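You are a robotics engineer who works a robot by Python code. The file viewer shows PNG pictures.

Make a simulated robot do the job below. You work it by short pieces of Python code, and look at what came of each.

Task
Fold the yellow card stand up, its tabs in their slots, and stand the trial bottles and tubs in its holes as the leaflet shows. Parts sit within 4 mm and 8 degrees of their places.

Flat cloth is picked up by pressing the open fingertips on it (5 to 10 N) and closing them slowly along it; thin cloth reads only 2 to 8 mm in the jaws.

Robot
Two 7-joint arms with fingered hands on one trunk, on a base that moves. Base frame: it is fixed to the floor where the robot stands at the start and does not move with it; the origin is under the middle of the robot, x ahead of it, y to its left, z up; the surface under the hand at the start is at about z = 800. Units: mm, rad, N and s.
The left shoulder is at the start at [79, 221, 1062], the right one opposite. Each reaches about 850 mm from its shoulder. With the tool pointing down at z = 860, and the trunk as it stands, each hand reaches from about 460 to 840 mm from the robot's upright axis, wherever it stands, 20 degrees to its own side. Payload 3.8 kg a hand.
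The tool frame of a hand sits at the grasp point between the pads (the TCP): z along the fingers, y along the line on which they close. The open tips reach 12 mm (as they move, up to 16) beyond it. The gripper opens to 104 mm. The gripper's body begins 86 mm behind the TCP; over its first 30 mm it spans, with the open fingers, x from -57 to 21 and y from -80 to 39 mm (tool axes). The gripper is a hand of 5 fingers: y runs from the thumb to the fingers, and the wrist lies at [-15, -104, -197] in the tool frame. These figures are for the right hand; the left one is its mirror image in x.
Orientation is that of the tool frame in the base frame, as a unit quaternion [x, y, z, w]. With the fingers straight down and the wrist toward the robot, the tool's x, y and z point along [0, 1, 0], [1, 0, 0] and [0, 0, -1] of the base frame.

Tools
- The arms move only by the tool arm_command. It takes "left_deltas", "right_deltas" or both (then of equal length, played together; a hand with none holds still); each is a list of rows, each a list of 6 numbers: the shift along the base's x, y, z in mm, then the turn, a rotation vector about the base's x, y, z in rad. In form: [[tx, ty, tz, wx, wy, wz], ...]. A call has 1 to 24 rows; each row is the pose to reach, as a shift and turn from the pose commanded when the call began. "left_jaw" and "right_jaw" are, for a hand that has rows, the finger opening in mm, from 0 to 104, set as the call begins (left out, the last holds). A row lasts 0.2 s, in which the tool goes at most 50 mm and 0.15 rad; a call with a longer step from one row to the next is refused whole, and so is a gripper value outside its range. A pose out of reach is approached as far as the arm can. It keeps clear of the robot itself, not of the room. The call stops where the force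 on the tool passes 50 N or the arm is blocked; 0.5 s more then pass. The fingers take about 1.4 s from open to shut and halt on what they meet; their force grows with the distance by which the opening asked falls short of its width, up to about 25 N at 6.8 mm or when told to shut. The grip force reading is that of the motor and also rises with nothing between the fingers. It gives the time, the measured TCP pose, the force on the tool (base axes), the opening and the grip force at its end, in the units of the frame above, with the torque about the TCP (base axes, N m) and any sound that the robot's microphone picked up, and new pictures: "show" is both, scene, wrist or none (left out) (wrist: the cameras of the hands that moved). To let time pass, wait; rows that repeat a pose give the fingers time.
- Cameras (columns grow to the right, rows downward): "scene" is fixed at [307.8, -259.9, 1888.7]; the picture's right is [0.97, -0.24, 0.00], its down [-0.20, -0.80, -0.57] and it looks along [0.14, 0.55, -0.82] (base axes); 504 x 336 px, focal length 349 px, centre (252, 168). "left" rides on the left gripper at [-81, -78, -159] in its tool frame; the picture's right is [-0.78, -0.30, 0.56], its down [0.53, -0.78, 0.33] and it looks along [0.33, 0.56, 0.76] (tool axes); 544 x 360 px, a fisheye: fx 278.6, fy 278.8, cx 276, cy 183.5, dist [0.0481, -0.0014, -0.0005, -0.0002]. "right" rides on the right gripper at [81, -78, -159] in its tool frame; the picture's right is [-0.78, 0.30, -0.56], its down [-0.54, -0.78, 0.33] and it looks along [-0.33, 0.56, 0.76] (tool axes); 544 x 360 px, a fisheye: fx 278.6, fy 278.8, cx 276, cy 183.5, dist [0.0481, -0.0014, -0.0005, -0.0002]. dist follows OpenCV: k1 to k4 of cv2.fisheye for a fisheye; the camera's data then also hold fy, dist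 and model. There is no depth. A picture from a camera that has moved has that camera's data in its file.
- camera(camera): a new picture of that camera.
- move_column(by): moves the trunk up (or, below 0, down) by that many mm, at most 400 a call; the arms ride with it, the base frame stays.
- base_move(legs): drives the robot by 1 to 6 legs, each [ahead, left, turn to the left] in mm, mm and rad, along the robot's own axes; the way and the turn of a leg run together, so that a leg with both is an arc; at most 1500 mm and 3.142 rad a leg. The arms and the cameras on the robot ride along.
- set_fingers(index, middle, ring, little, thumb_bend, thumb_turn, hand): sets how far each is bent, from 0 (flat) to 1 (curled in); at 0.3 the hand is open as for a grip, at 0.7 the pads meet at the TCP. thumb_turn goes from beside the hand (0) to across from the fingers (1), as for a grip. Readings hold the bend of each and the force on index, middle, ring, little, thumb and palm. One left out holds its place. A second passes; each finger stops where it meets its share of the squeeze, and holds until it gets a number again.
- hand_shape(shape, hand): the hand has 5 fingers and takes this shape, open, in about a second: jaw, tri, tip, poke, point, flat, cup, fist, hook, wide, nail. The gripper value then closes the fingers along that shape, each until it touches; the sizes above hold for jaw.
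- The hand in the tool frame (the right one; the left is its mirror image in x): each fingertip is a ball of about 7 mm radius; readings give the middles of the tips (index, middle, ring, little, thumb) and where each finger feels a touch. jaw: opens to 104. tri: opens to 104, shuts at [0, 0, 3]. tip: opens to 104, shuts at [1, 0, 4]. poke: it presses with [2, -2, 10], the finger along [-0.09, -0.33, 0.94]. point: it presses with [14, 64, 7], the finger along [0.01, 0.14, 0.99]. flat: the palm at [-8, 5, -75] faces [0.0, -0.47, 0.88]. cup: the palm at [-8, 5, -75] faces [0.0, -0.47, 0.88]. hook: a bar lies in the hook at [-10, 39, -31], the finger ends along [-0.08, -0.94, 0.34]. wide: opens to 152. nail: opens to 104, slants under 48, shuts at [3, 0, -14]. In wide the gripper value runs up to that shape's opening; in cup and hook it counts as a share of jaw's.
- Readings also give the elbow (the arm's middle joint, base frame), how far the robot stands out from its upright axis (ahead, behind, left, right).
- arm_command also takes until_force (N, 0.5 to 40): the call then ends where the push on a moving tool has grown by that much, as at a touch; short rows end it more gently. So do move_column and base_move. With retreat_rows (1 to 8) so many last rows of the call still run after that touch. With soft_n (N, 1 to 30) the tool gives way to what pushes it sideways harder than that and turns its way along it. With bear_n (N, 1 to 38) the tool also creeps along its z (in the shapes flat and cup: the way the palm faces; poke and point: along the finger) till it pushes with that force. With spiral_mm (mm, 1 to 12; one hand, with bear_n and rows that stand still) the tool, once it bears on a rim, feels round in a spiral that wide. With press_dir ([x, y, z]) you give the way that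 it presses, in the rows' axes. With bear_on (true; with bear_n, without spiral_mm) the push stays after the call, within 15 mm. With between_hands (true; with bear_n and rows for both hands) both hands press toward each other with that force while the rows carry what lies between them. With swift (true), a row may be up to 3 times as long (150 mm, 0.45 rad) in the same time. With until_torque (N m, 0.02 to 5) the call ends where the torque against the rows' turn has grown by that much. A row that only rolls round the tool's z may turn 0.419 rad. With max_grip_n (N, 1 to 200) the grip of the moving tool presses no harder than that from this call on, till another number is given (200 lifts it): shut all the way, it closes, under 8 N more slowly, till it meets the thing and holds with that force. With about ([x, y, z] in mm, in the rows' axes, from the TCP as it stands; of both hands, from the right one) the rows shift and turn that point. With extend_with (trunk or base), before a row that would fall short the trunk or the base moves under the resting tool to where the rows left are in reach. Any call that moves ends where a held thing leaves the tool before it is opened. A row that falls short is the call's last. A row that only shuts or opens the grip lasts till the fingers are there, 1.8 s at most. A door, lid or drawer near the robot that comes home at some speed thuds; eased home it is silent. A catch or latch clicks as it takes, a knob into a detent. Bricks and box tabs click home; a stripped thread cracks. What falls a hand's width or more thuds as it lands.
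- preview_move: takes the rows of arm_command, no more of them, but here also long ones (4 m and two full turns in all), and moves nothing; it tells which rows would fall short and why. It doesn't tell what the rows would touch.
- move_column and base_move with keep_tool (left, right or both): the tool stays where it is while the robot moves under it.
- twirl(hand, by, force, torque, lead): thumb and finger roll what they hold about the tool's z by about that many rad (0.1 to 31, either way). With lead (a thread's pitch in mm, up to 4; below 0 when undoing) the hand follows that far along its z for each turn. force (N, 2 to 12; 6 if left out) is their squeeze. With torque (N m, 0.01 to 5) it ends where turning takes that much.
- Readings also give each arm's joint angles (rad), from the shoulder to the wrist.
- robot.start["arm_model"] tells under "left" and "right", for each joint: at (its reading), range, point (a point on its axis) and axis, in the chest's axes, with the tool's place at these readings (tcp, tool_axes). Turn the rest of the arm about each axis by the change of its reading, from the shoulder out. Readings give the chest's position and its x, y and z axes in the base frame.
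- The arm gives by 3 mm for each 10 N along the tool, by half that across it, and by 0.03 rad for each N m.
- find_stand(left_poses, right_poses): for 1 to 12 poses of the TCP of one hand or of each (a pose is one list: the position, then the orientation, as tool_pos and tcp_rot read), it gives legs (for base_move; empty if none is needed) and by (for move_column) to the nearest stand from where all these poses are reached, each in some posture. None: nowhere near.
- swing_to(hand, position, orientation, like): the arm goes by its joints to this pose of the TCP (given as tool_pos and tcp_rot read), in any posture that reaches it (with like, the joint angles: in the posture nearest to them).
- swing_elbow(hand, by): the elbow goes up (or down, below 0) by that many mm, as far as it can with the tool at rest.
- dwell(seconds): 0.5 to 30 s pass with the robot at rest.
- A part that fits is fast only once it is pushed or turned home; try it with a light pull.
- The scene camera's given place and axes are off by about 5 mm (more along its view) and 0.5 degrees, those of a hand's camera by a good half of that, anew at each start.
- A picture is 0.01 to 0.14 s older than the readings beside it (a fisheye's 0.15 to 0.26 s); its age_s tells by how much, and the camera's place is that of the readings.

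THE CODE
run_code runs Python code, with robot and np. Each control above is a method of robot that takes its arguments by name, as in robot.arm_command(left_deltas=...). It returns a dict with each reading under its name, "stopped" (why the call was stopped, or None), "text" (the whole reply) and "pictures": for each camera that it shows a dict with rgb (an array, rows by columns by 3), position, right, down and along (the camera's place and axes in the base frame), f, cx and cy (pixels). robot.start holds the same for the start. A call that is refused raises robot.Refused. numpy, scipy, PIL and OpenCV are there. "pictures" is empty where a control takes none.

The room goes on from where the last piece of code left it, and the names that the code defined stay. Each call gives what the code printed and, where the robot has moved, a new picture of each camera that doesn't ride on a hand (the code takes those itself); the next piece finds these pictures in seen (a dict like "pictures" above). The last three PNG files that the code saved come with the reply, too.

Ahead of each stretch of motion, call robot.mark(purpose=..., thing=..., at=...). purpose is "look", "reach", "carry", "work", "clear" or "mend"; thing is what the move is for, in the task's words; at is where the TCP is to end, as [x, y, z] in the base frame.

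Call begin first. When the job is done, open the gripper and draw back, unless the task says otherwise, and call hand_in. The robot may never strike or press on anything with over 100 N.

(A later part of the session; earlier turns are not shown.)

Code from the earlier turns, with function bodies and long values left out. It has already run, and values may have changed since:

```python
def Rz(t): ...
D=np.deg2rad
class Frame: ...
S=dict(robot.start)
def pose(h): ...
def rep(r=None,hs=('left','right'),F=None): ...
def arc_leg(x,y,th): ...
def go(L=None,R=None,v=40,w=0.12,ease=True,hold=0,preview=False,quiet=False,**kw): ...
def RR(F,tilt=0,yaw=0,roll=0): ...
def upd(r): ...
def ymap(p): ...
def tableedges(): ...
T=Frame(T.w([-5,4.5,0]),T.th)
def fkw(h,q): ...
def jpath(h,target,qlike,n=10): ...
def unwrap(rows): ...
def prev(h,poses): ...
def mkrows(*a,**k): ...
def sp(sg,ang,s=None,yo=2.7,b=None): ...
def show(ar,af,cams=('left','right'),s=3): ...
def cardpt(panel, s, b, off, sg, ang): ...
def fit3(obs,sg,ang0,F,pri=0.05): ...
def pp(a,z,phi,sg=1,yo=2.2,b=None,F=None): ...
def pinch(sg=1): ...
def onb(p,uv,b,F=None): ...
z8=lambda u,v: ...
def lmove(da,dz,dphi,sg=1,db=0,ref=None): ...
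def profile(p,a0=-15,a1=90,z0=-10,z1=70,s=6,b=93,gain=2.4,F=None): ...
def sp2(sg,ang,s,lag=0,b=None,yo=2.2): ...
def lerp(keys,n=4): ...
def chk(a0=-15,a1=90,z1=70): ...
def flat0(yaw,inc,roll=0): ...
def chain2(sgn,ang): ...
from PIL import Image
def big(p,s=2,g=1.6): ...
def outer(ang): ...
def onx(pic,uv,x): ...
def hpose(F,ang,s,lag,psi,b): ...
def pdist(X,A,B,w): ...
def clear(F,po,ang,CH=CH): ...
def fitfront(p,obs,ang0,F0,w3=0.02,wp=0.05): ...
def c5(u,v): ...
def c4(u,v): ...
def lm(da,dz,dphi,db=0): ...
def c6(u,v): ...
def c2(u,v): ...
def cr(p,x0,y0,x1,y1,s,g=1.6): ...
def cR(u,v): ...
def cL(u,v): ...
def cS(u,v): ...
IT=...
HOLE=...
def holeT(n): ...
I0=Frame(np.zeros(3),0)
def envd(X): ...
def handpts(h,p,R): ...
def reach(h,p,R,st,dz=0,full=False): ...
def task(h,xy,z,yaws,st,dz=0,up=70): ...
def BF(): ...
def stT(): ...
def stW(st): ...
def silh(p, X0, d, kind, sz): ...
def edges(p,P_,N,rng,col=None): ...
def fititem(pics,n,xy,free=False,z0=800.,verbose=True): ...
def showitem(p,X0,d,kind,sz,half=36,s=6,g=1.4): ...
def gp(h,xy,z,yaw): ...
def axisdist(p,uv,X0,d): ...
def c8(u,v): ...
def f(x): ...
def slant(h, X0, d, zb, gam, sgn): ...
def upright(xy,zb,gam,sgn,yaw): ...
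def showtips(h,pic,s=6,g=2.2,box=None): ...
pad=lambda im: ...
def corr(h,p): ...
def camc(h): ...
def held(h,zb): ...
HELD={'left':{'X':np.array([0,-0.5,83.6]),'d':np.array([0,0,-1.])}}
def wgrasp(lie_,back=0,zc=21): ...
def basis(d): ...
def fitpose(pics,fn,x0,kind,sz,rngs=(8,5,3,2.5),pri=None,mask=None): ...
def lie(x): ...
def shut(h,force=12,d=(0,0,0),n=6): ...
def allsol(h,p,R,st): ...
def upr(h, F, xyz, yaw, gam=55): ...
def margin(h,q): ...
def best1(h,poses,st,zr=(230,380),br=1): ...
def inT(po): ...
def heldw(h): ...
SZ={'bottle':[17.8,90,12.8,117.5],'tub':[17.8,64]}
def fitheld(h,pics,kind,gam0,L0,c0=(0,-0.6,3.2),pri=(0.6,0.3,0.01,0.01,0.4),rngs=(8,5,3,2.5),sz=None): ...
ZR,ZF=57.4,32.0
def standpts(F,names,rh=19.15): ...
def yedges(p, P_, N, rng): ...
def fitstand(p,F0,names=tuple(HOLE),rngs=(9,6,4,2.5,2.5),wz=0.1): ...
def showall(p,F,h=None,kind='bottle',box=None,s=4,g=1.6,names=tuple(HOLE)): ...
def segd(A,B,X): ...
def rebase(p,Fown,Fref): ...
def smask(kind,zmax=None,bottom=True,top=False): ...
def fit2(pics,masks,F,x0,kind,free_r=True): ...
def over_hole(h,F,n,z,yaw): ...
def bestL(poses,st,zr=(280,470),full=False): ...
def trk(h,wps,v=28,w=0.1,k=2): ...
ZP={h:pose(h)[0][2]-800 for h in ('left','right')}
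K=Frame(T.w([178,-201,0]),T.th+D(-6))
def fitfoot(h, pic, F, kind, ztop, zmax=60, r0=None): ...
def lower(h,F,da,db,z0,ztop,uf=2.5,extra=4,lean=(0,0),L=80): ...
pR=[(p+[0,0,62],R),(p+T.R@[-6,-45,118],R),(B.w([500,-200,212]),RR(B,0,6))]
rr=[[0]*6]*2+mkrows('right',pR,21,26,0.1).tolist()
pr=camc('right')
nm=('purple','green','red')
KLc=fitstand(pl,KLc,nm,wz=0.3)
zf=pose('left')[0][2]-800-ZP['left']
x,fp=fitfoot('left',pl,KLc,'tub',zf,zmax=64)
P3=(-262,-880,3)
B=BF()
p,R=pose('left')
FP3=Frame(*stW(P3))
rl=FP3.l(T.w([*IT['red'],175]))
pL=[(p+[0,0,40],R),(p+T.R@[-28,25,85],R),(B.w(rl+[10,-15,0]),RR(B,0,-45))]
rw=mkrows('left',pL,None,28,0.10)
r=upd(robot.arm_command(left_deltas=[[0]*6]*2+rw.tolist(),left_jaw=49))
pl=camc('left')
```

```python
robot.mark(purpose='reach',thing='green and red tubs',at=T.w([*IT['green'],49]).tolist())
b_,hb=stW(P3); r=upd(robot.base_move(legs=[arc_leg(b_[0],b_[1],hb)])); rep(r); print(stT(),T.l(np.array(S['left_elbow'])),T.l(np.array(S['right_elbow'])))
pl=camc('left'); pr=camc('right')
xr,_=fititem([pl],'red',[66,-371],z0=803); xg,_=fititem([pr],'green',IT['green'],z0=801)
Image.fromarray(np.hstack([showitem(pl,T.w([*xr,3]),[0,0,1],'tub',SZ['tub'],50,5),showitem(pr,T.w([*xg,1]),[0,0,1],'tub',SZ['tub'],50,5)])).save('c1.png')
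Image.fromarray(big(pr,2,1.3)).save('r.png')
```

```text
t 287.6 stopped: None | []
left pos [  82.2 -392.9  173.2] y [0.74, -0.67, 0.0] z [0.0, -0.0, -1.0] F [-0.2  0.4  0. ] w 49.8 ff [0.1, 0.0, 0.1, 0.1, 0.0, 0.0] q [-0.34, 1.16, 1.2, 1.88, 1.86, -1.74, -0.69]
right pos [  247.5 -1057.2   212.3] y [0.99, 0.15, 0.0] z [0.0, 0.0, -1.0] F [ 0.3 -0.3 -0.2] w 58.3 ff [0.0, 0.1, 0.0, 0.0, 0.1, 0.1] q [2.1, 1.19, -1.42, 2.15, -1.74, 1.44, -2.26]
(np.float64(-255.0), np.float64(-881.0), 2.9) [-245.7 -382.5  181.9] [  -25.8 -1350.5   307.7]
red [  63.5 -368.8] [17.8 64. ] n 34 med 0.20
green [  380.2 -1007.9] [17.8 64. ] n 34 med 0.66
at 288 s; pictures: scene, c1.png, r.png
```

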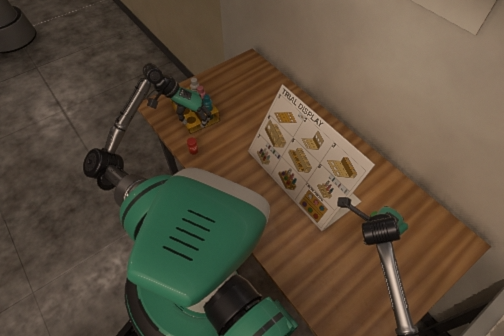

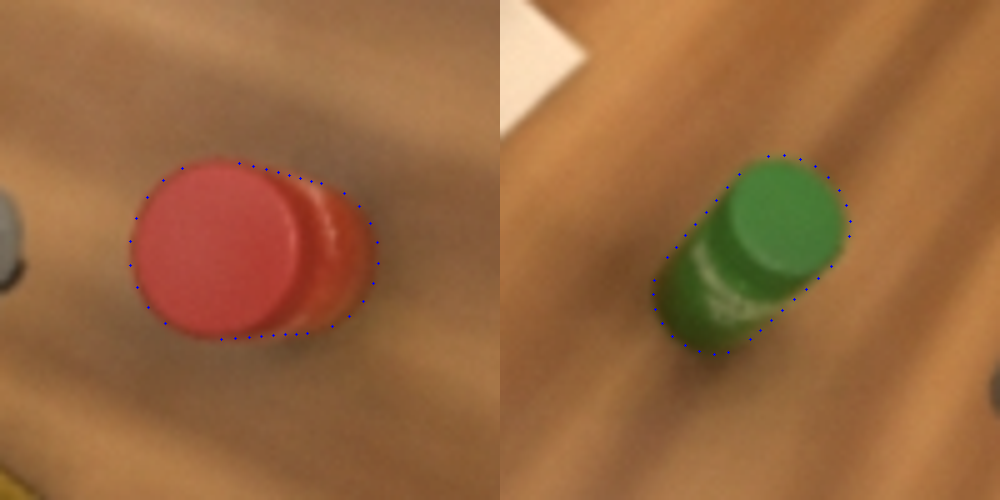

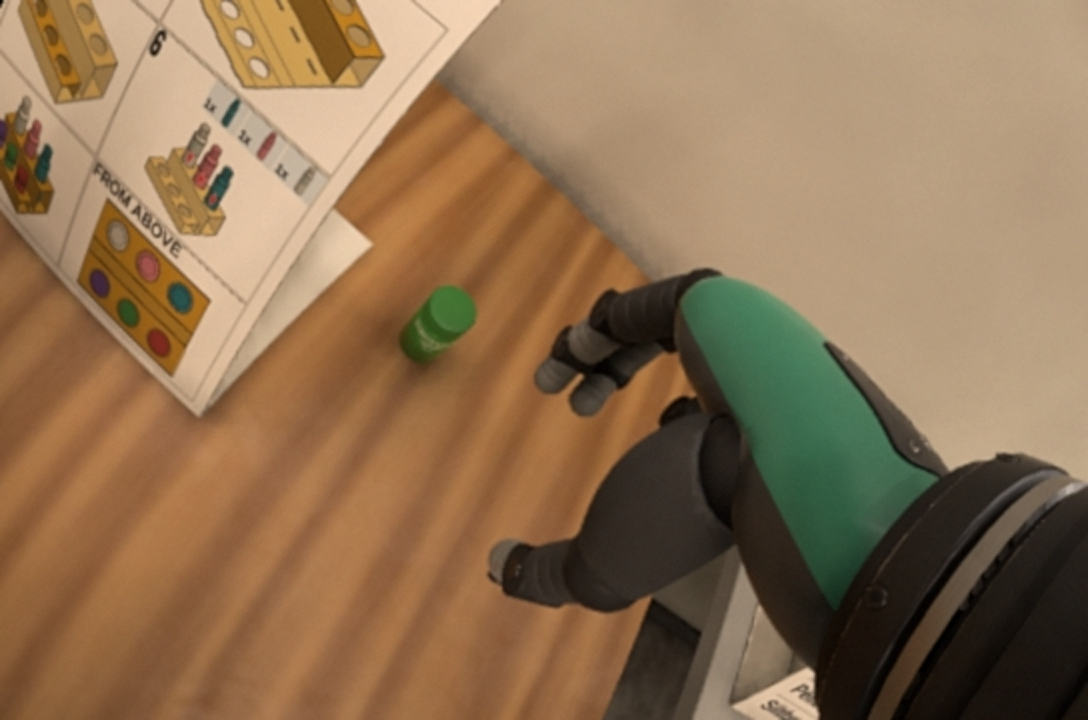

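```python
IT['green']=np.array([380,-1008.]); IT['red']=np.array([65,-370.3]); YG,YR=17,-42
pR=[gp('right',IT['green']+[-18,-10],160,YG),gp('right',IT['green'],112,YG)]
pL=[gp('left',IT['red']+[2,-3],140,YR),gp('left',IT['red'],112,YR)]
trk('right',pR+[gp('right',IT['green'],49,YG)],k=3); trk('left',pL+[gp('left',IT['red'],49,YR)],k=2)
for z in (112,49):
    Hp,r_=handpts('right',*inT(gp('right',IT['green'],z,YG))); print((envd(Hp)-r_).round(0))
r=go(L=pL,R=pR,v=20,w=0.06,left_jaw=60); print(r.get('heard'),T.l(np.array(S['left_elbow'])),T.l(np.array(S['right_elbow'])))
pl=camc('left'); pr=camc('right')
xr,_=fititem([pl],'red',IT['red'],z0=803); xg,_=fititem([pr],'green',IT['green'],z0=800)
Image.fromarray(np.hstack([showitem(pl,T.w([*xr,3]),[0,0,1],'tub',SZ['tub'],60,5),showitem(pr,T.w([*xg,0]),[0,0,1],'tub',SZ['tub'],60,5)])).save('c1.png')
Image.fromarray(big(pr,2,1.3)).save('r.png')
```

```text
q [2.09, 1.15, -1.42, 2.11, -1.75, 1.43, -2.28] m 0.40 elb [-19.0, -1345.0, 309.0] tcp [259.0, -1054.0, 212.0]
  q [2.01, 0.95, -1.48, 1.82, -1.8, 1.28, -2.44] m 0.56 elb [30.0, -1308.0, 305.0] tcp [340.0, -1027.0, 181.0]
  q [1.89, 0.85, -1.54, 1.68, -1.89, 1.12, -2.48] m 0.52 elb [54.0, -1286.0, 283.0] tcp [380.0, -1008.0, 114.0]
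  q [1.79, 0.85, -1.6, 1.69, -1.99, 1.01, -2.43] m 0.57 elb [54.0, -1287.0, 260.0] tcp [380.0, -1008.0, 49.0]
  q [-0.36, 1.07, 1.2, 1.87, 1.81, -1.74, -0.77] m 0.26 elb [-260.0, -389.0, 164.0] tcp [68.0, -374.0, 144.0]
  q [-0.4, 0.97, 1.12, 1.89, 1.74, -1.66, -0.87] m 0.35 elb [-278.0, -403.0, 143.0] tcp [65.0, -371.0, 86.0]
  q [-0.42, 0.92, 1.05, 1.89, 1.7, -1.6, -0.93] m 0.41 elb [-287.0, -411.0, 133.0] tcp [65.0, -371.0, 49.0]
[ 64.  91. 117.  74.  65.  99. 102.  85.]
[ 37.  62. 100.  70.  81. 106.  72.  80.]
t 290.3 stopped: None | ["left joints allow a turn about the tool's z of: [1.047, -2.269]", "right joints allow a turn about the tool's z of: [2.269, -0.349]"]
left pos [  65.2 -369.6  113.5] y [0.75, -0.67, 0.0] z [0.0, 0.0, -1.0] F [-0.   0.4 -1. ] w 58.2 ff [0.0, 0.0, 0.1, 0.0, 0.1, 0.1] q [-0.37, 1.01, 1.16, 1.88, 1.77, -1.71, -0.83]
right pos [  381.  -1010.    112.1] y [0.96, 0.29, -0.01] z [-0.01, 0.0, -1.0] F [-0.2  0.5  0.3] w 58.3 ff [0.0, 0.0, 0.1, 0.1, 0.0, 0.0] q [1.89, 0.85, -1.54, 1.67, -1.88, 1.12, -2.49]
None [-270.5 -396.   149.4] [   54.5 -1283.8   280.4]
red [  63.6 -369.4] [17.8 64. ] n 34 med 0.38
green [  381.6 -1008. ] [17.8 64. ] n 34 med 0.57
at 290 s; pictures: scene, c1.png, r.png
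```

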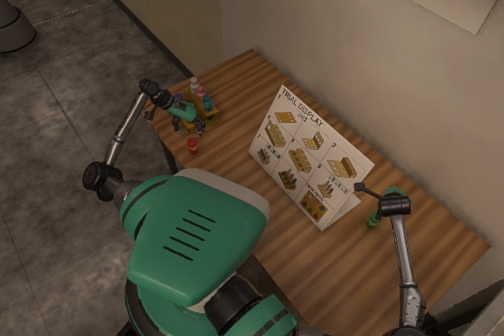

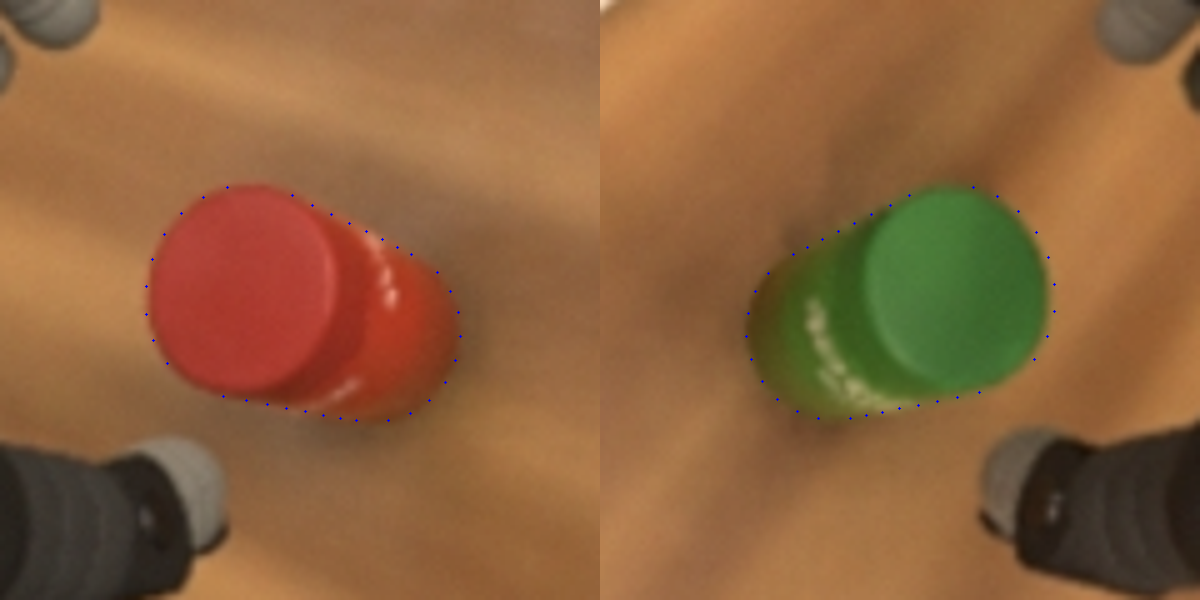

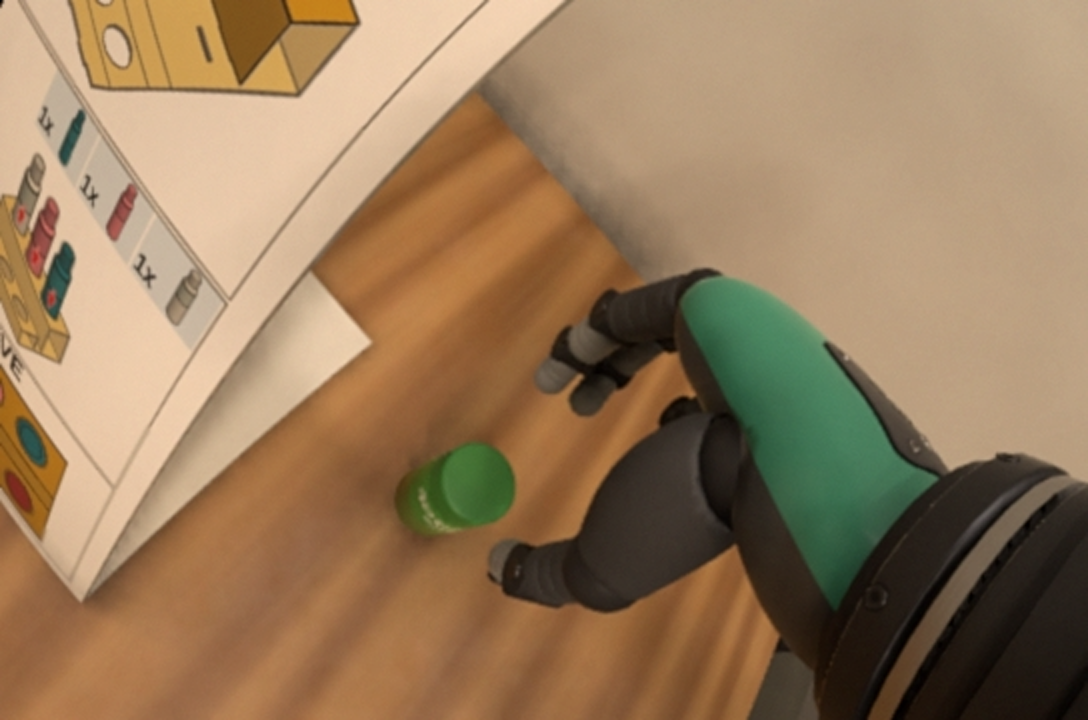

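```python
IT['green']=xg+1.0*np.array([.96,.29]); IT['red']=xr+2.0*np.array([.75,-.67])
pL=[gp('left',IT['red'],85,YR),gp('left',IT['red'],49,YR)]; pR=[gp('right',IT['green'],85,YG),gp('right',IT['green'],49,YG)]
r=go(L=pL,R=pR,v=12,w=0.06)
pl=camc('left'); pr=camc('right')
xr,_=fititem([pl],'red',IT['red'],z0=803); xg,_=fititem([pr],'green',IT['green'],z0=800)
okk=r['stopped'] is None and np.linalg.norm(xr-T.l(pose('left')[0])[:2])<5 and np.linalg.norm(xg-T.l(pose('right')[0])[:2])<5
if okk:
    r=upd(robot.arm_command(left_deltas=[[0]*6]*7,right_deltas=[[0]*6]*7,left_jaw=0,right_jaw=0,max_grip_n=12)); rep(r)
    for h in ('left','right'): print(np.round(S[h+'_fingertips'],1).tolist(),S.get(h+'_touch'))
    ZP={h:pose(h)[0][2]-800 for h in ('left','right')}; print(ZP)
    pl=camc('left'); pr=camc('right')
Image.fromarray(np.hstack([big(pl,1.2,1.4),big(pr,1.2,1.4)])).save('c1.png')
```

```text
t 292.0 stopped: None | ["left joints allow a turn about the tool's z of: [2.443, -2.618]", "right joints allow a turn about the tool's z of: [2.269, -0.349]"]
left pos [  65.6 -372.    48.4] y [0.74, -0.67, 0.0] z [-0.0, -0.0, -1.0] F [0.4 0.8 0.3] w 58.2 ff [0.1, 0.0, 0.0, 0.0, 0.0, 0.0] q [-0.41, 0.92, 1.05, 1.89, 1.7, -1.6, -0.94]
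right pos [  381.7 -1006.8    48. ] y [0.96, 0.29, 0.01] z [0.01, 0.0, -1.0] F [-0.4 -0.6  0.8] w 58.3 ff [0.0, 0.0, 0.0, 0.0, 0.1, 0.0] q [1.78, 0.85, -1.59, 1.69, -2.0, 1.01, -2.43]
red [  62.1 -369.3] [17.8 64. ] n 30 med 0.39
green [  380.1 -1008.3] [17.8 64. ] n 31 med 0.54
t 294.9 stopped: None | ["left joints allow a turn about the tool's z of: [2.443, -2.618]", "right joints allow a turn about the tool's z of: [2.269, -0.349]"]
left pos [  65.7 -371.8   48.6] y [0.74, -0.67, 0.0] z [0.0, -0.0, -1.0] F [ 0.3 -0.7  2.1] w 29.6 ff [5.5, 4.3, 0.0, 0.0, 9.3, 0.0] q [-0.41, 0.93, 1.05, 1.89, 1.7, -1.6, -0.94]
right pos [  381.7 -1006.7    48.4] y [0.96, 0.29, 0.01] z [0.01, 0.0, -1.0] F [-0.1  0.   0. ] w 25.5 ff [6.7, 3.0, 0.0, 0.0, 9.4, 0.1] q [1.78, 0.85, -1.59, 1.69, -2.0, 1.01, -2.43]
[[-8.9, 21.3, 3.4], [8.1, 19.3, 4.7], [24.8, -6.0, -64.9], [36.9, -5.3, -70.6], [-1.1, -24.2, 3.1]] [[-6.9, 15.5, 3.9], [6.7, 14.5, 4.3], None, None, [-1.0, -18.9, 3.0]]
[[9.5, 18.3, 4.9], [-8.2, 18.0, 4.0], [-24.4, -6.1, -64.5], [-37.0, -5.8, -70.8], [-0.1, -24.4, 3.0]] [[8.4, 15.2, 4.5], [-5.9, 13.4, 4.1], None, None, [1.0, -19.7, 3.1]]
{'left': np.float64(48.60000000000002), 'right': np.float64(48.39999999999998)}
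at 295 s; pictures: scene, c1.png
```

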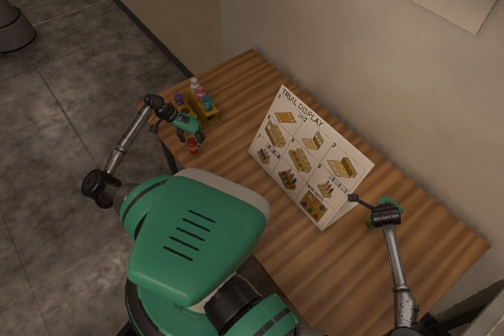

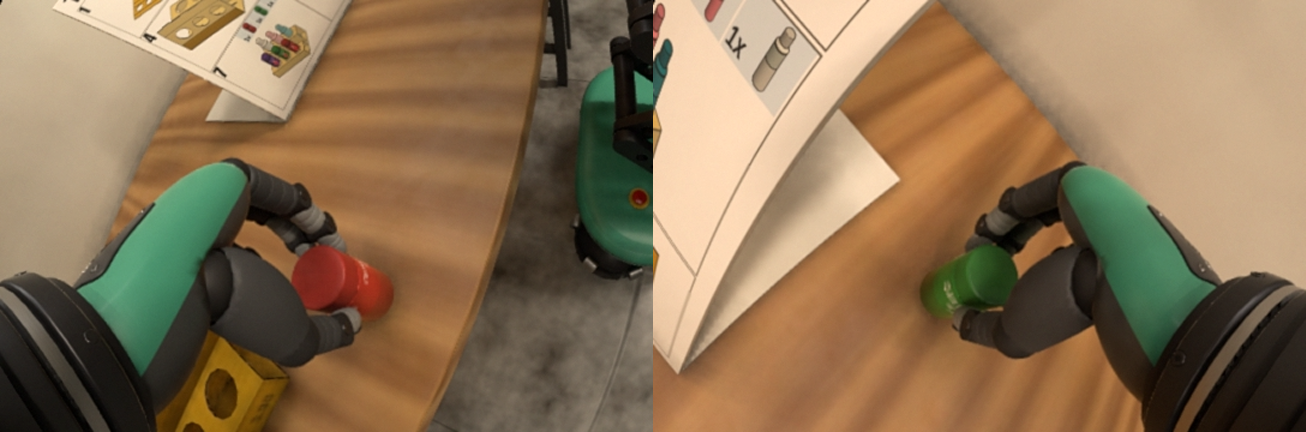

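```python
B=BF(); p,R=pose('right'); p2,R2=pose('left')
HELD['left']={'X':np.array([0.3,-2.8,46.]),'d':np.array([0,0,-1.])}
YL=-32
hov=over_hole('left',KLc,'red',ZF+18,YL)
pL=[(p2+[0,0,35],R2),(hov[0]+T.R@[-32,-52,14],Rz(D(-4))@hov[1]),hov]
pR=[(p+[0,0,42],R),(T.w([285,-1012,152]),RR(T,0,15)),(B.w([485,-65,168]),RR(B,0,8))]
trk('left',pL+[(hov[0]-[0,0,48],hov[1])],v=20,k=2); trk('right',pR,k=3)
r=go(L=pL+[(hov[0]-[0,0,48],hov[1])],R=pR,v=22,preview=True)
```

```text
q [-0.41, 0.93, 1.06, 1.89, 1.71, -1.61, -0.92] m 0.39 elb [-284.0, -410.0, 134.0] tcp [66.0, -372.0, 56.0]
  q [-0.39, 0.98, 1.12, 1.89, 1.74, -1.66, -0.86] m 0.34 elb [-276.0, -403.0, 143.0] tcp [66.0, -370.0, 89.0]
  q [-0.37, 1.08, 1.12, 1.75, 1.75, -1.66, -0.86] m 0.34 elb [-258.0, -389.0, 163.0] tcp [82.0, -338.0, 108.0]
  q [-0.34, 1.19, 1.07, 1.55, 1.77, -1.62, -0.92] m 0.38 elb [-238.0, -377.0, 187.0] tcp [102.0, -298.0, 114.0]
  q [-0.33, 1.33, 0.95, 1.33, 1.83, -1.53, -1.01] m 0.47 elb [-215.0, -368.0, 216.0] tcp [127.0, -259.0, 105.0]
  q [-0.34, 1.33, 0.9, 1.3, 1.85, -1.47, -1.04] m 0.54 elb [-216.0, -368.0, 214.0] tcp [131.0, -253.0, 82.0]
  q [-0.35, 1.3, 0.84, 1.3, 1.86, -1.41, -1.07] m 0.60 elb [-219.0, -370.0, 207.0] tcp [131.0, -253.0, 52.0]
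  q [1.84, 0.85, -1.56, 1.69, -1.95, 1.07, -2.45] m 0.55 elb [55.0, -1288.0, 270.0] tcp [382.0, -1007.0, 84.0]
  q [1.93, 0.98, -1.51, 1.93, -1.89, 1.22, -2.37] m 0.59 elb [26.0, -1316.0, 288.0] tcp [324.0, -1016.0, 138.0]
  q [2.0, 1.0, -1.47, 2.14, -1.88, 1.36, -2.15] m 0.37 elb [20.0, -1319.0, 301.0] tcp [258.0, -988.0, 161.0]
  q [2.04, 0.79, -1.48, 2.15, -1.91, 1.48, -1.91] m 0.36 elb [59.0, -1274.0, 317.0] tcp [232.0, -922.0, 168.0]
13 every row is in reach
left fingertips at the last pose, as now bent (base frame): [[316.0, 721.0, 848.0], [317.0, 738.0, 848.0], [296.0, 758.0, 917.0], [298.0, 770.0, 922.0], [274.0, 736.0, 849.0]]
right fingertips at the last pose, as now bent (base frame): [[665.0, 176.0, 963.0], [674.0, 161.0, 964.0], [663.0, 134.0, 1033.0], [670.0, 124.0, 1038.0], [633.0, 144.0, 965.0]]
at 295 s; pictures: scene
```

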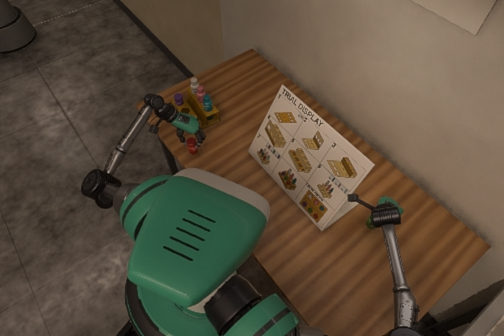

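```python
robot.mark(purpose='carry',thing='red and green tubs',at=over_hole('left',KLc,'red',2.5,YL)[0].tolist())
r=go(L=pL,R=pR,v=18,w=0.06); print(r.get('heard'),T.l(np.array(S['left_elbow'])),T.l(np.array(S['right_elbow'])))
pl=camc('left'); pr=camc('right'); Image.fromarray(big(pl,2,1.5)).save('l.png')
nm=('green','red'); KL2=fitstand(pl,KLc,nm,wz=0.6)
zf=pose('left')[0][2]-800-ZP['left']; x,fp=fitfoot('left',pl,KL2,'tub',zf,zmax=64)
Image.fromarray(showall(pl,KL2,fp[:2],'tub',s=6,names=nm,g=1.9)).save('c1.png')
```

```text
t 298.6 stopped: None | ["left joints allow a turn about the tool's z of: [1.222, -4.189]", "right joints allow a turn about the tool's z of: [5.411, -0.698]"]
left pos [ 130.7 -251.9  100.8] y [0.85, -0.53, 0.0] z [0.0, 0.0, -1.0] F [-0.7  0.6  0.1] w 29.2 ff [5.8, 4.2, 0.0, 0.1, 10.2, 0.1] q [-0.32, 1.34, 0.9, 1.3, 1.84, -1.5, -1.02]
right pos [ 232.6 -923.2  167.9] y [0.98, 0.19, -0.0] z [-0.0, -0.0, -1.0] F [ 1.   0.  -0.6] w 26.6 ff [7.1, 3.3, 0.1, 0.0, 9.6, 0.0] q [2.02, 0.79, -1.48, 2.15, -1.92, 1.47, -1.92]
None [-213.4 -367.8  218.5] [   57.2 -1273.1   319. ]
stand off [2.14, -0.01, 1.34, -0.15, 0.53] n 27 med 0.10 T [ 176.2 -198.9    5.3] -6.4 deg
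foot [-43.1 -57. ] z 52.2 lean [ 0.4 -1.4] r 17.71 n 21 med 0.19 | by fingers [-41.6 -56.3]
at 299 s; pictures: scene, l.png, c1.png
```

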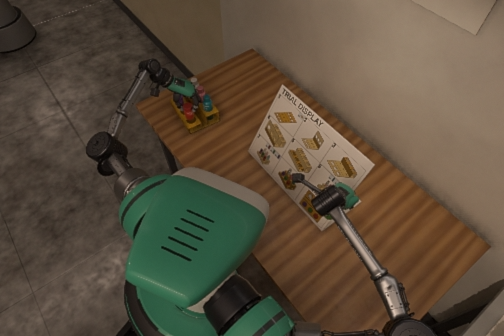

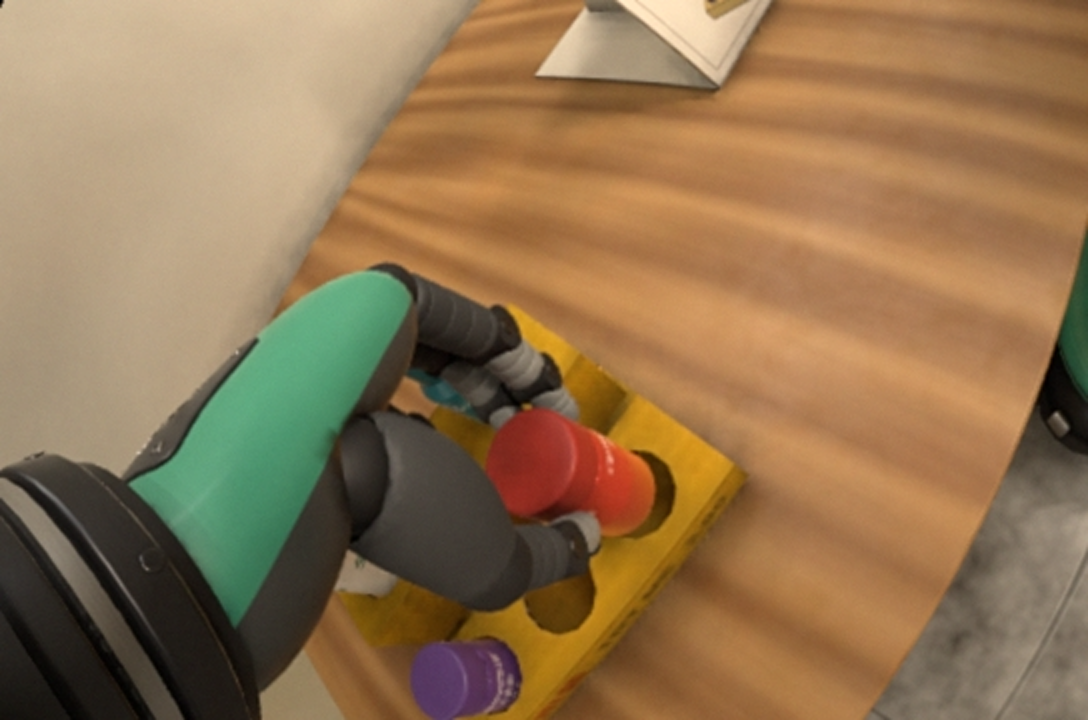

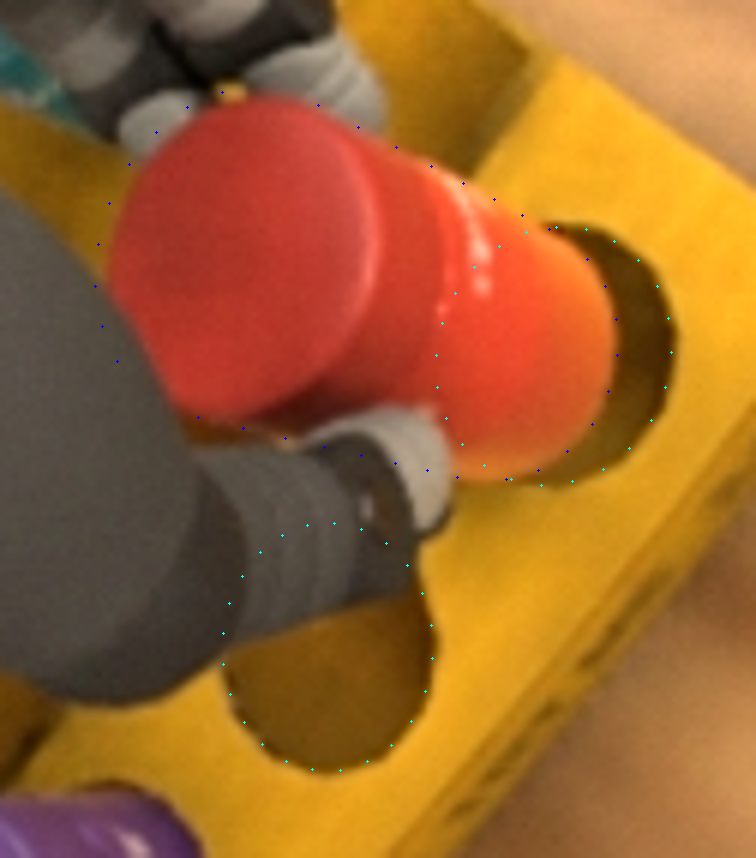

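```python
r=lower('left',KL2,3.0,-0.9,zf,ZF,lean=(0,-0.6),L=46)
pl=camc('left'); Image.fromarray(big(pl,2,1.5)).save('l.png'); print(np.round(S['left_fingertips'],1).tolist(),S.get('left_touch'))
```

```text
t 301.8 stopped: stopped in row 12 (left hand): the force on the tool changed by as much as was asked; the commanded pose now lies on the row's line, as far along as the tool got | ["left joints allow a turn about the tool's z of: [1.222, -4.189]", "stopped in row 12 (left hand): the force on the tool changed by as much as was asked; the commanded pose now lies on the row's line, as far along as the tool got"]
left pos [ 133.6 -253.7   51.5] y [0.85, -0.53, 0.0] z [-0.0, -0.01, -1.0] F [0.5 0.7 1.1] w 29.8 ff [7.4, 5.2, 0.1, 0.0, 10.8, 0.1] q [-0.32, 1.31, 0.78, 1.29, 1.87, -1.4, -1.08]
moved [  3.   -1.4 -49.3] foot z 2.9 rows 12
[[-8.9, 21.3, 3.4], [7.7, 19.5, 2.8], [25.1, -3.7, -65.5], [36.5, -4.8, -70.9], [-1.1, -24.2, 3.1]] [[-6.9, 15.5, 4.0], [5.5, 15.8, 2.3], None, None, [-0.1, -19.0, 2.8]]
at 302 s; pictures: scene, l.png
```

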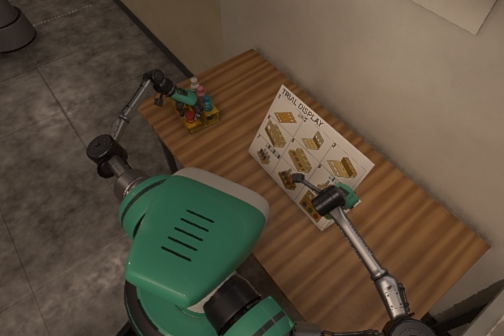

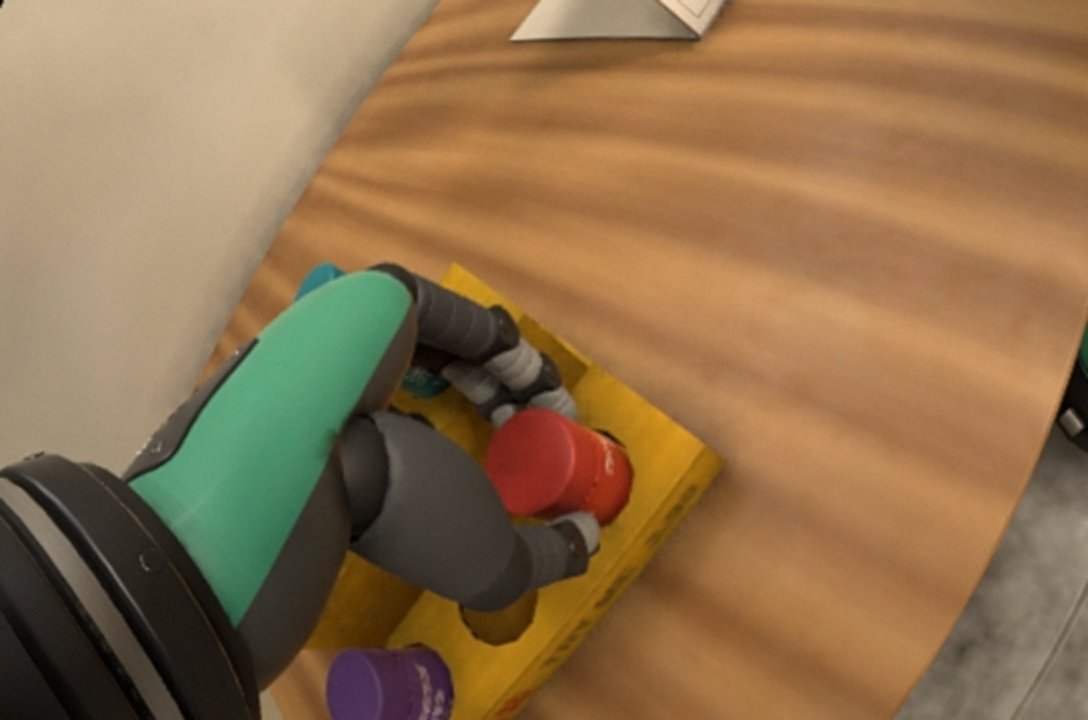

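```python
Q4=(-345,-390,15)
print([(y,best1('right',[(np.r_[holeT('green'),z],RR(I0,0,y)) for z in (52,110)],Q4)[:2]) for y in (5,12,20)])
B=BF(); p,R=pose('left')
pL=[(p+[0,0,40],R),(p+T.R@[-22,-15,92],R),(B.w([385,520,185]),RR(B,0,-42))]
rw=mkrows('left',pL,None,26,0.10); print(robot.preview_move(left_deltas=rw.tolist())['text'].split('\n')[0])
robot.mark(purpose='clear',thing='red tub',at=pL[-1][0].tolist())
r=upd(robot.arm_command(left_deltas=[[0]*6]*2+rw.tolist(),left_jaw=49)); rep(r,hs=('left',)); print(r.get('heard'),T.l(np.array(S['left_elbow'])))
pl=camc('left'); Image.fromarray(big(pl,2,1.5)).save('l.png')
if r['stopped'] is None and max(S['left_finger forces'])<0.5:
    robot.mark(purpose='carry',thing='green tub',at=K.w([*HOLE['green'],51]).tolist())
    b_,hb=stW(Q4); r=upd(robot.base_move(legs=[arc_leg(b_[0],b_[1],hb)])); rep(r); print(stT())
pr=camc('right'); Image.fromarray(big(pr,2,1.5)).save('r.png')
```

```text
[(5, (0.59, 334)), (12, (0.62, 360)), (20, (0.67, 339))]
every row is in reach
t 305.5 stopped: None | ["left joints allow a turn about the tool's z of: [0.873, -2.094]"]
left pos [ 103.8 -343.1  184.7] y [0.77, -0.63, -0.0] z [-0.0, 0.0, -1.0] F [ 0.4 -0.4 -0.2] w 48.5 ff [0.0, 0.0, 0.0, 0.0, 0.0, 0.1] q [-0.25, 1.25, 1.09, 1.65, 1.82, -1.74, -0.77]
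None [-223.1 -372.6  208.9]
t 309.0 stopped: None | []
left pos [-101.4  212.6  185.2] y [0.89, -0.46, -0.0] z [-0.0, 0.0, -1.0] F [-0.4 -0.  -0.1] w 48.5 ff [0.0, 0.0, 0.1, 0.0, 0.1, 0.1] q [-0.24, 1.25, 1.09, 1.65, 1.82, -1.74, -0.77]
right pos [ 145.2 -329.5  167.2] y [0.92, 0.39, -0.0] z [-0.0, -0.0, -1.0] F [-0.1  0.1 -0.9] w 26.0 ff [6.8, 3.5, 0.0, 0.0, 9.4, 0.0] q [2.01, 0.79, -1.48, 2.15, -1.92, 1.46, -1.92]
(np.float64(-345.0), np.float64(-389.0), 14.7)
at 309 s; pictures: scene, l.png, r.png
```

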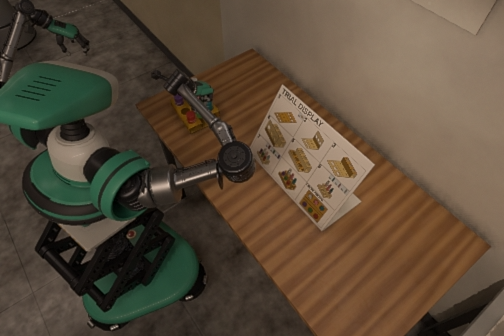

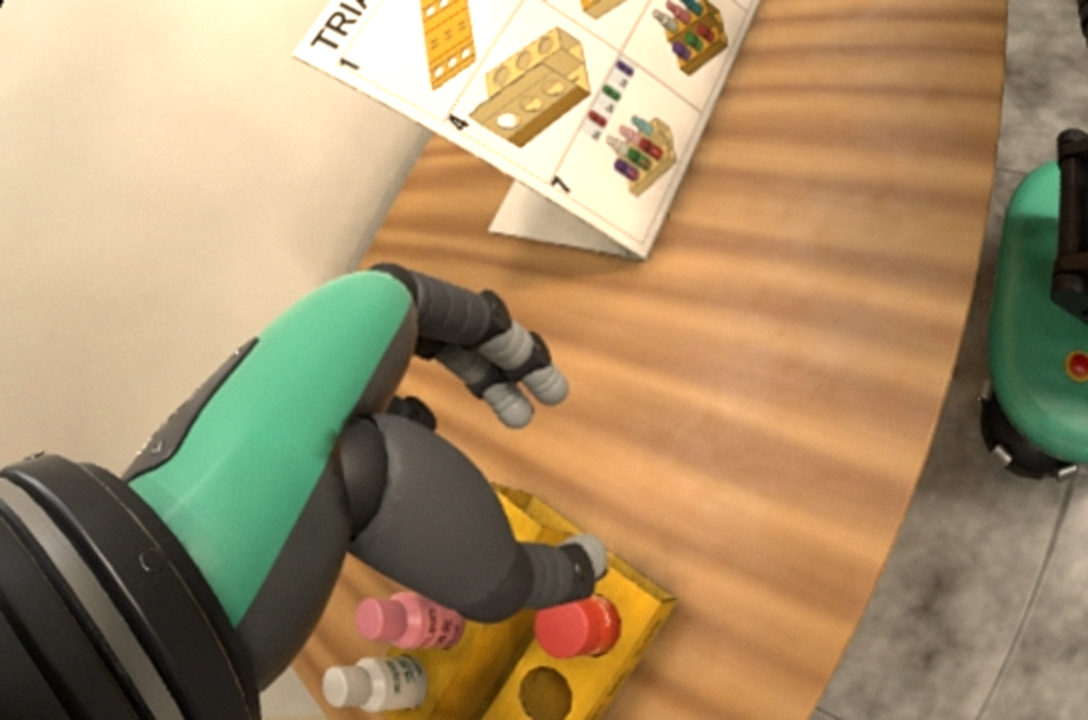

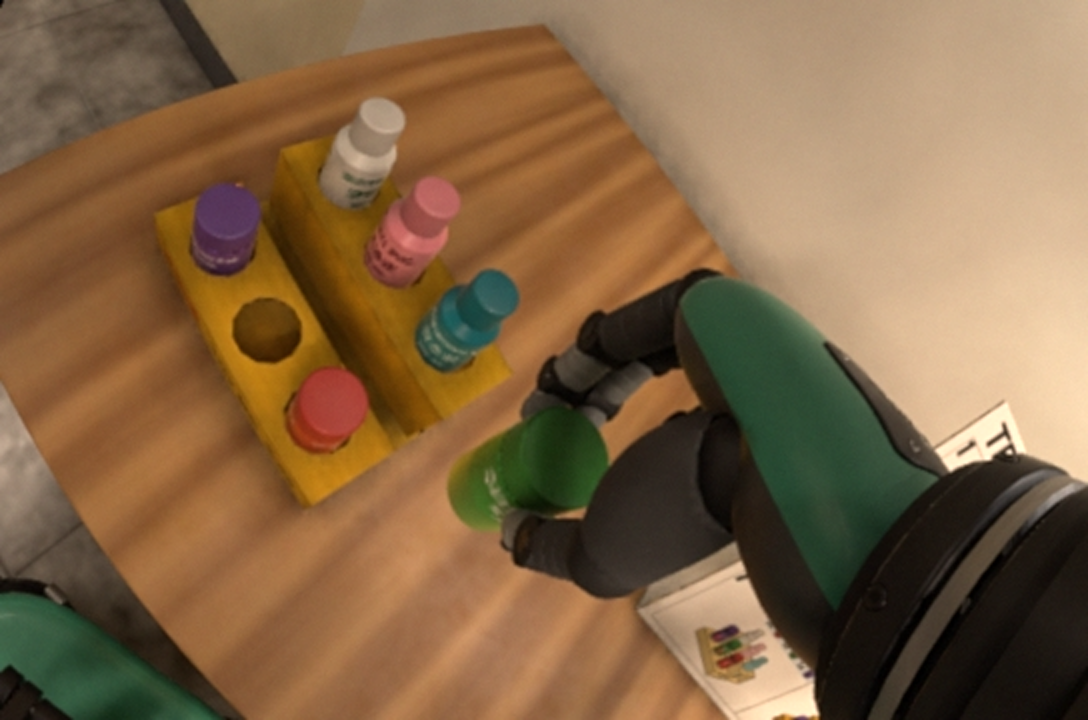

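```python
KR=fitstand(pr,Frame(T.w([179,-203,0]),T.th+D(-6)),('green',),wz=1.0)
HELD['right']={'X':np.array([0.5,-2.0,48.]),'d':np.array([0,0,-1.])}
hov=over_hole('right',KR,'green',ZF+18,16)
pR=[(hov[0]+T.R@[-3,-22,58],hov[1]),(hov[0]+[0,0,26],hov[1]),hov]
trk('right',pR+[(hov[0]-[0,0,48],hov[1])],v=18,k=3)
r=go(R=pR,v=17,w=0.06)
pr=camc('right'); KR2=fitstand(pr,KR,('green',),wz=1.0,rngs=(6,4,2.5,2.5))
zf=pose('right')[0][2]-800-ZP['right']; x,fp=fitfoot('right',pr,KR2,'tub',zf,zmax=64)
Image.fromarray(showall(pr,KR2,fp[:2],'tub',s=8,names=('green',),g=2.0)).save('c1.png'); Image.fromarray(big(pr,2,1.5)).save('r.png')
```

```text
stand off [2.69, -10.22, 0.01, -9.8, 0.4] n 24 med 0.18 T [ 180.6 -213.4    0. ] -15.8 deg
  q [2.02, 0.69, -1.5, 2.09, -1.94, 1.49, -1.85] m 0.43 elb [55.0, -681.0, 324.0] tcp [143.0, -302.0, 167.0]
  q [2.02, 0.48, -1.52, 1.94, -1.98, 1.53, -1.74] m 0.48 elb [68.0, -623.0, 330.0] tcp [141.0, -249.0, 162.0]
  q [1.99, 0.34, -1.56, 1.82, -2.02, 1.52, -1.68] m 0.48 elb [72.0, -580.0, 324.0] tcp [144.0, -209.0, 142.0]
  q [1.92, 0.32, -1.64, 1.81, -2.12, 1.46, -1.62] m 0.54 elb [75.0, -574.0, 301.0] tcp [145.0, -203.0, 89.0]
  q [1.86, 0.31, -1.69, 1.81, -2.19, 1.42, -1.58] m 0.59 elb [76.0, -572.0, 284.0] tcp [145.0, -203.0, 50.0]
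t 311.7 stopped: None | ["right joints allow a turn about the tool's z of: [1.92, -1.047]"]
right pos [ 144.  -201.4   98.4] y [0.96, 0.28, -0.0] z [-0.0, 0.0, -1.0] F [ 0.3 -0.9 -0.6] w 25.7 ff [5.8, 2.8, 0.1, 0.0, 8.6, 0.1] q [1.92, 0.32, -1.62, 1.82, -2.1, 1.48, -1.64]
stand off [-3.04, 2.79, 0.01, -0.5, 0.29] n 6 med 0.06 T [ 178.4 -209.9    0. ] -16.3 deg
foot [-34.4  -3.3] z 50.0 lean [-0.1  1.7] r 18.44 n 22 med 0.18 | by fingers [-37.5  -2.1]
at 312 s; pictures: scene, c1.png, r.png
```

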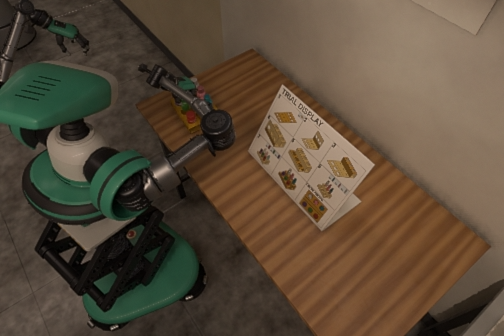

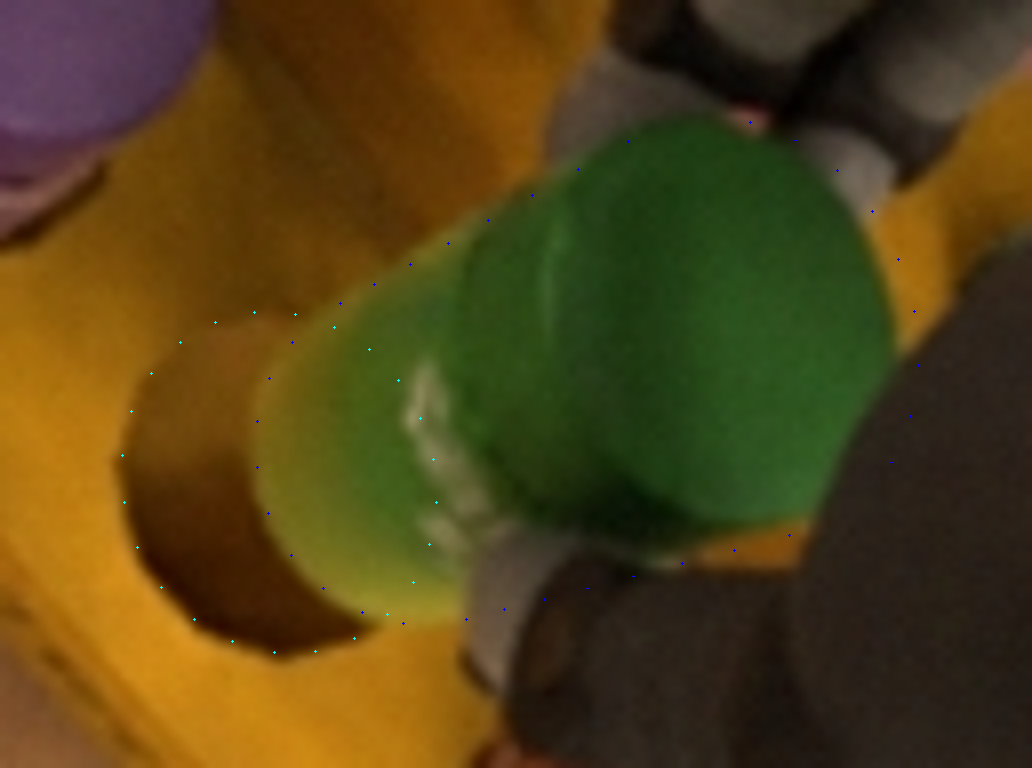

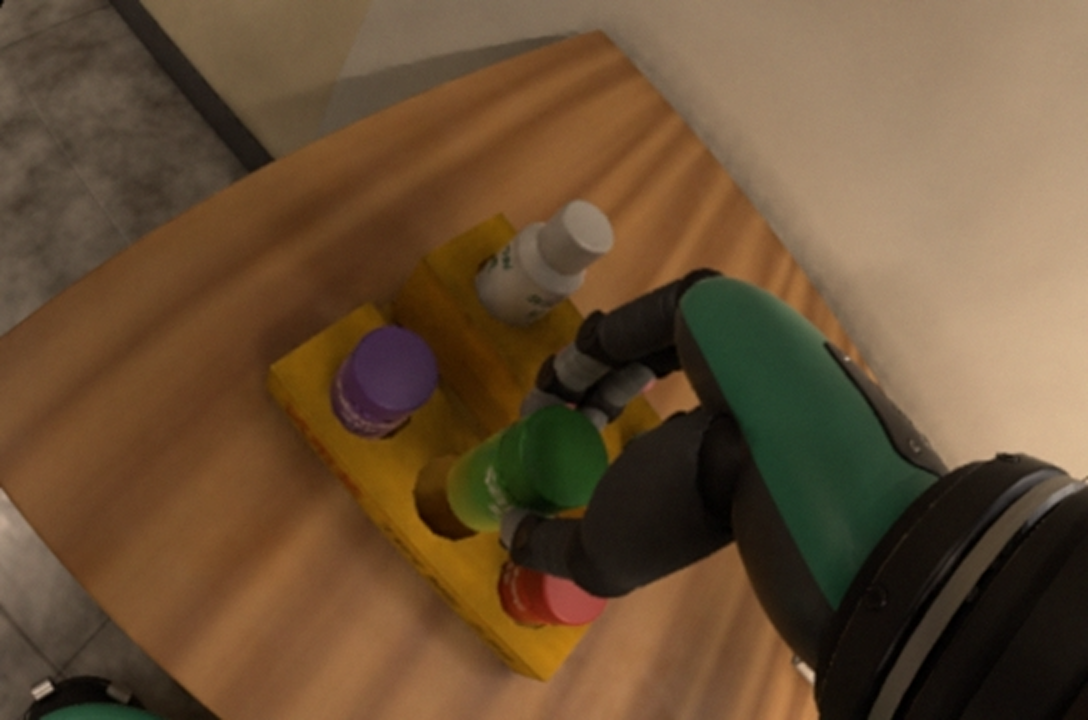

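```python
import inspect
print(zf,ZF,HOLE,HELD)
print(KR2.__dict__ if hasattr(KR2,'__dict__') else KR2)
p=camc('right')
Image.fromarray(p['rgb']).resize((1088,720),Image.LANCZOS).save('r.png')
p2=camc('left')
Image.fromarray(p2['rgb']).resize((1088,720),Image.LANCZOS).save('l.png')
print(pose('right'))
```

```text
50.0 32.0 {'white': (39.6, 57.5), 'pink': (39.6, 0), 'teal': (39.6, -57.5), 'purple': (-39.6, 57.5), 'green': (-39.6, 0), 'red': (-39.6, -57.5)} {'left': {'X': array([ 0.3, -2.8, 46. ]), 'd': array([ 0.,  0., -1.])}, 'right': {'X': array([ 0.5, -2. , 48. ]), 'd': array([ 0.,  0., -1.])}}
{'o': array([324.9, 791.5, 800. ]), 'th': np.float64(0.1186806423446593), 'R': array([[ 1. , -0.1,  0. ],
       [ 0.1,  1. ,  0. ],
       [ 0. ,  0. ,  1. ]])}
(array([289.9, 785.9, 898.4]), array([[-0.6,  0.8, -0. ],
       [ 0.8,  0.6,  0. ],
       [ 0. , -0. , -1. ]]))
at 312 s; pictures: r.png, l.png
```

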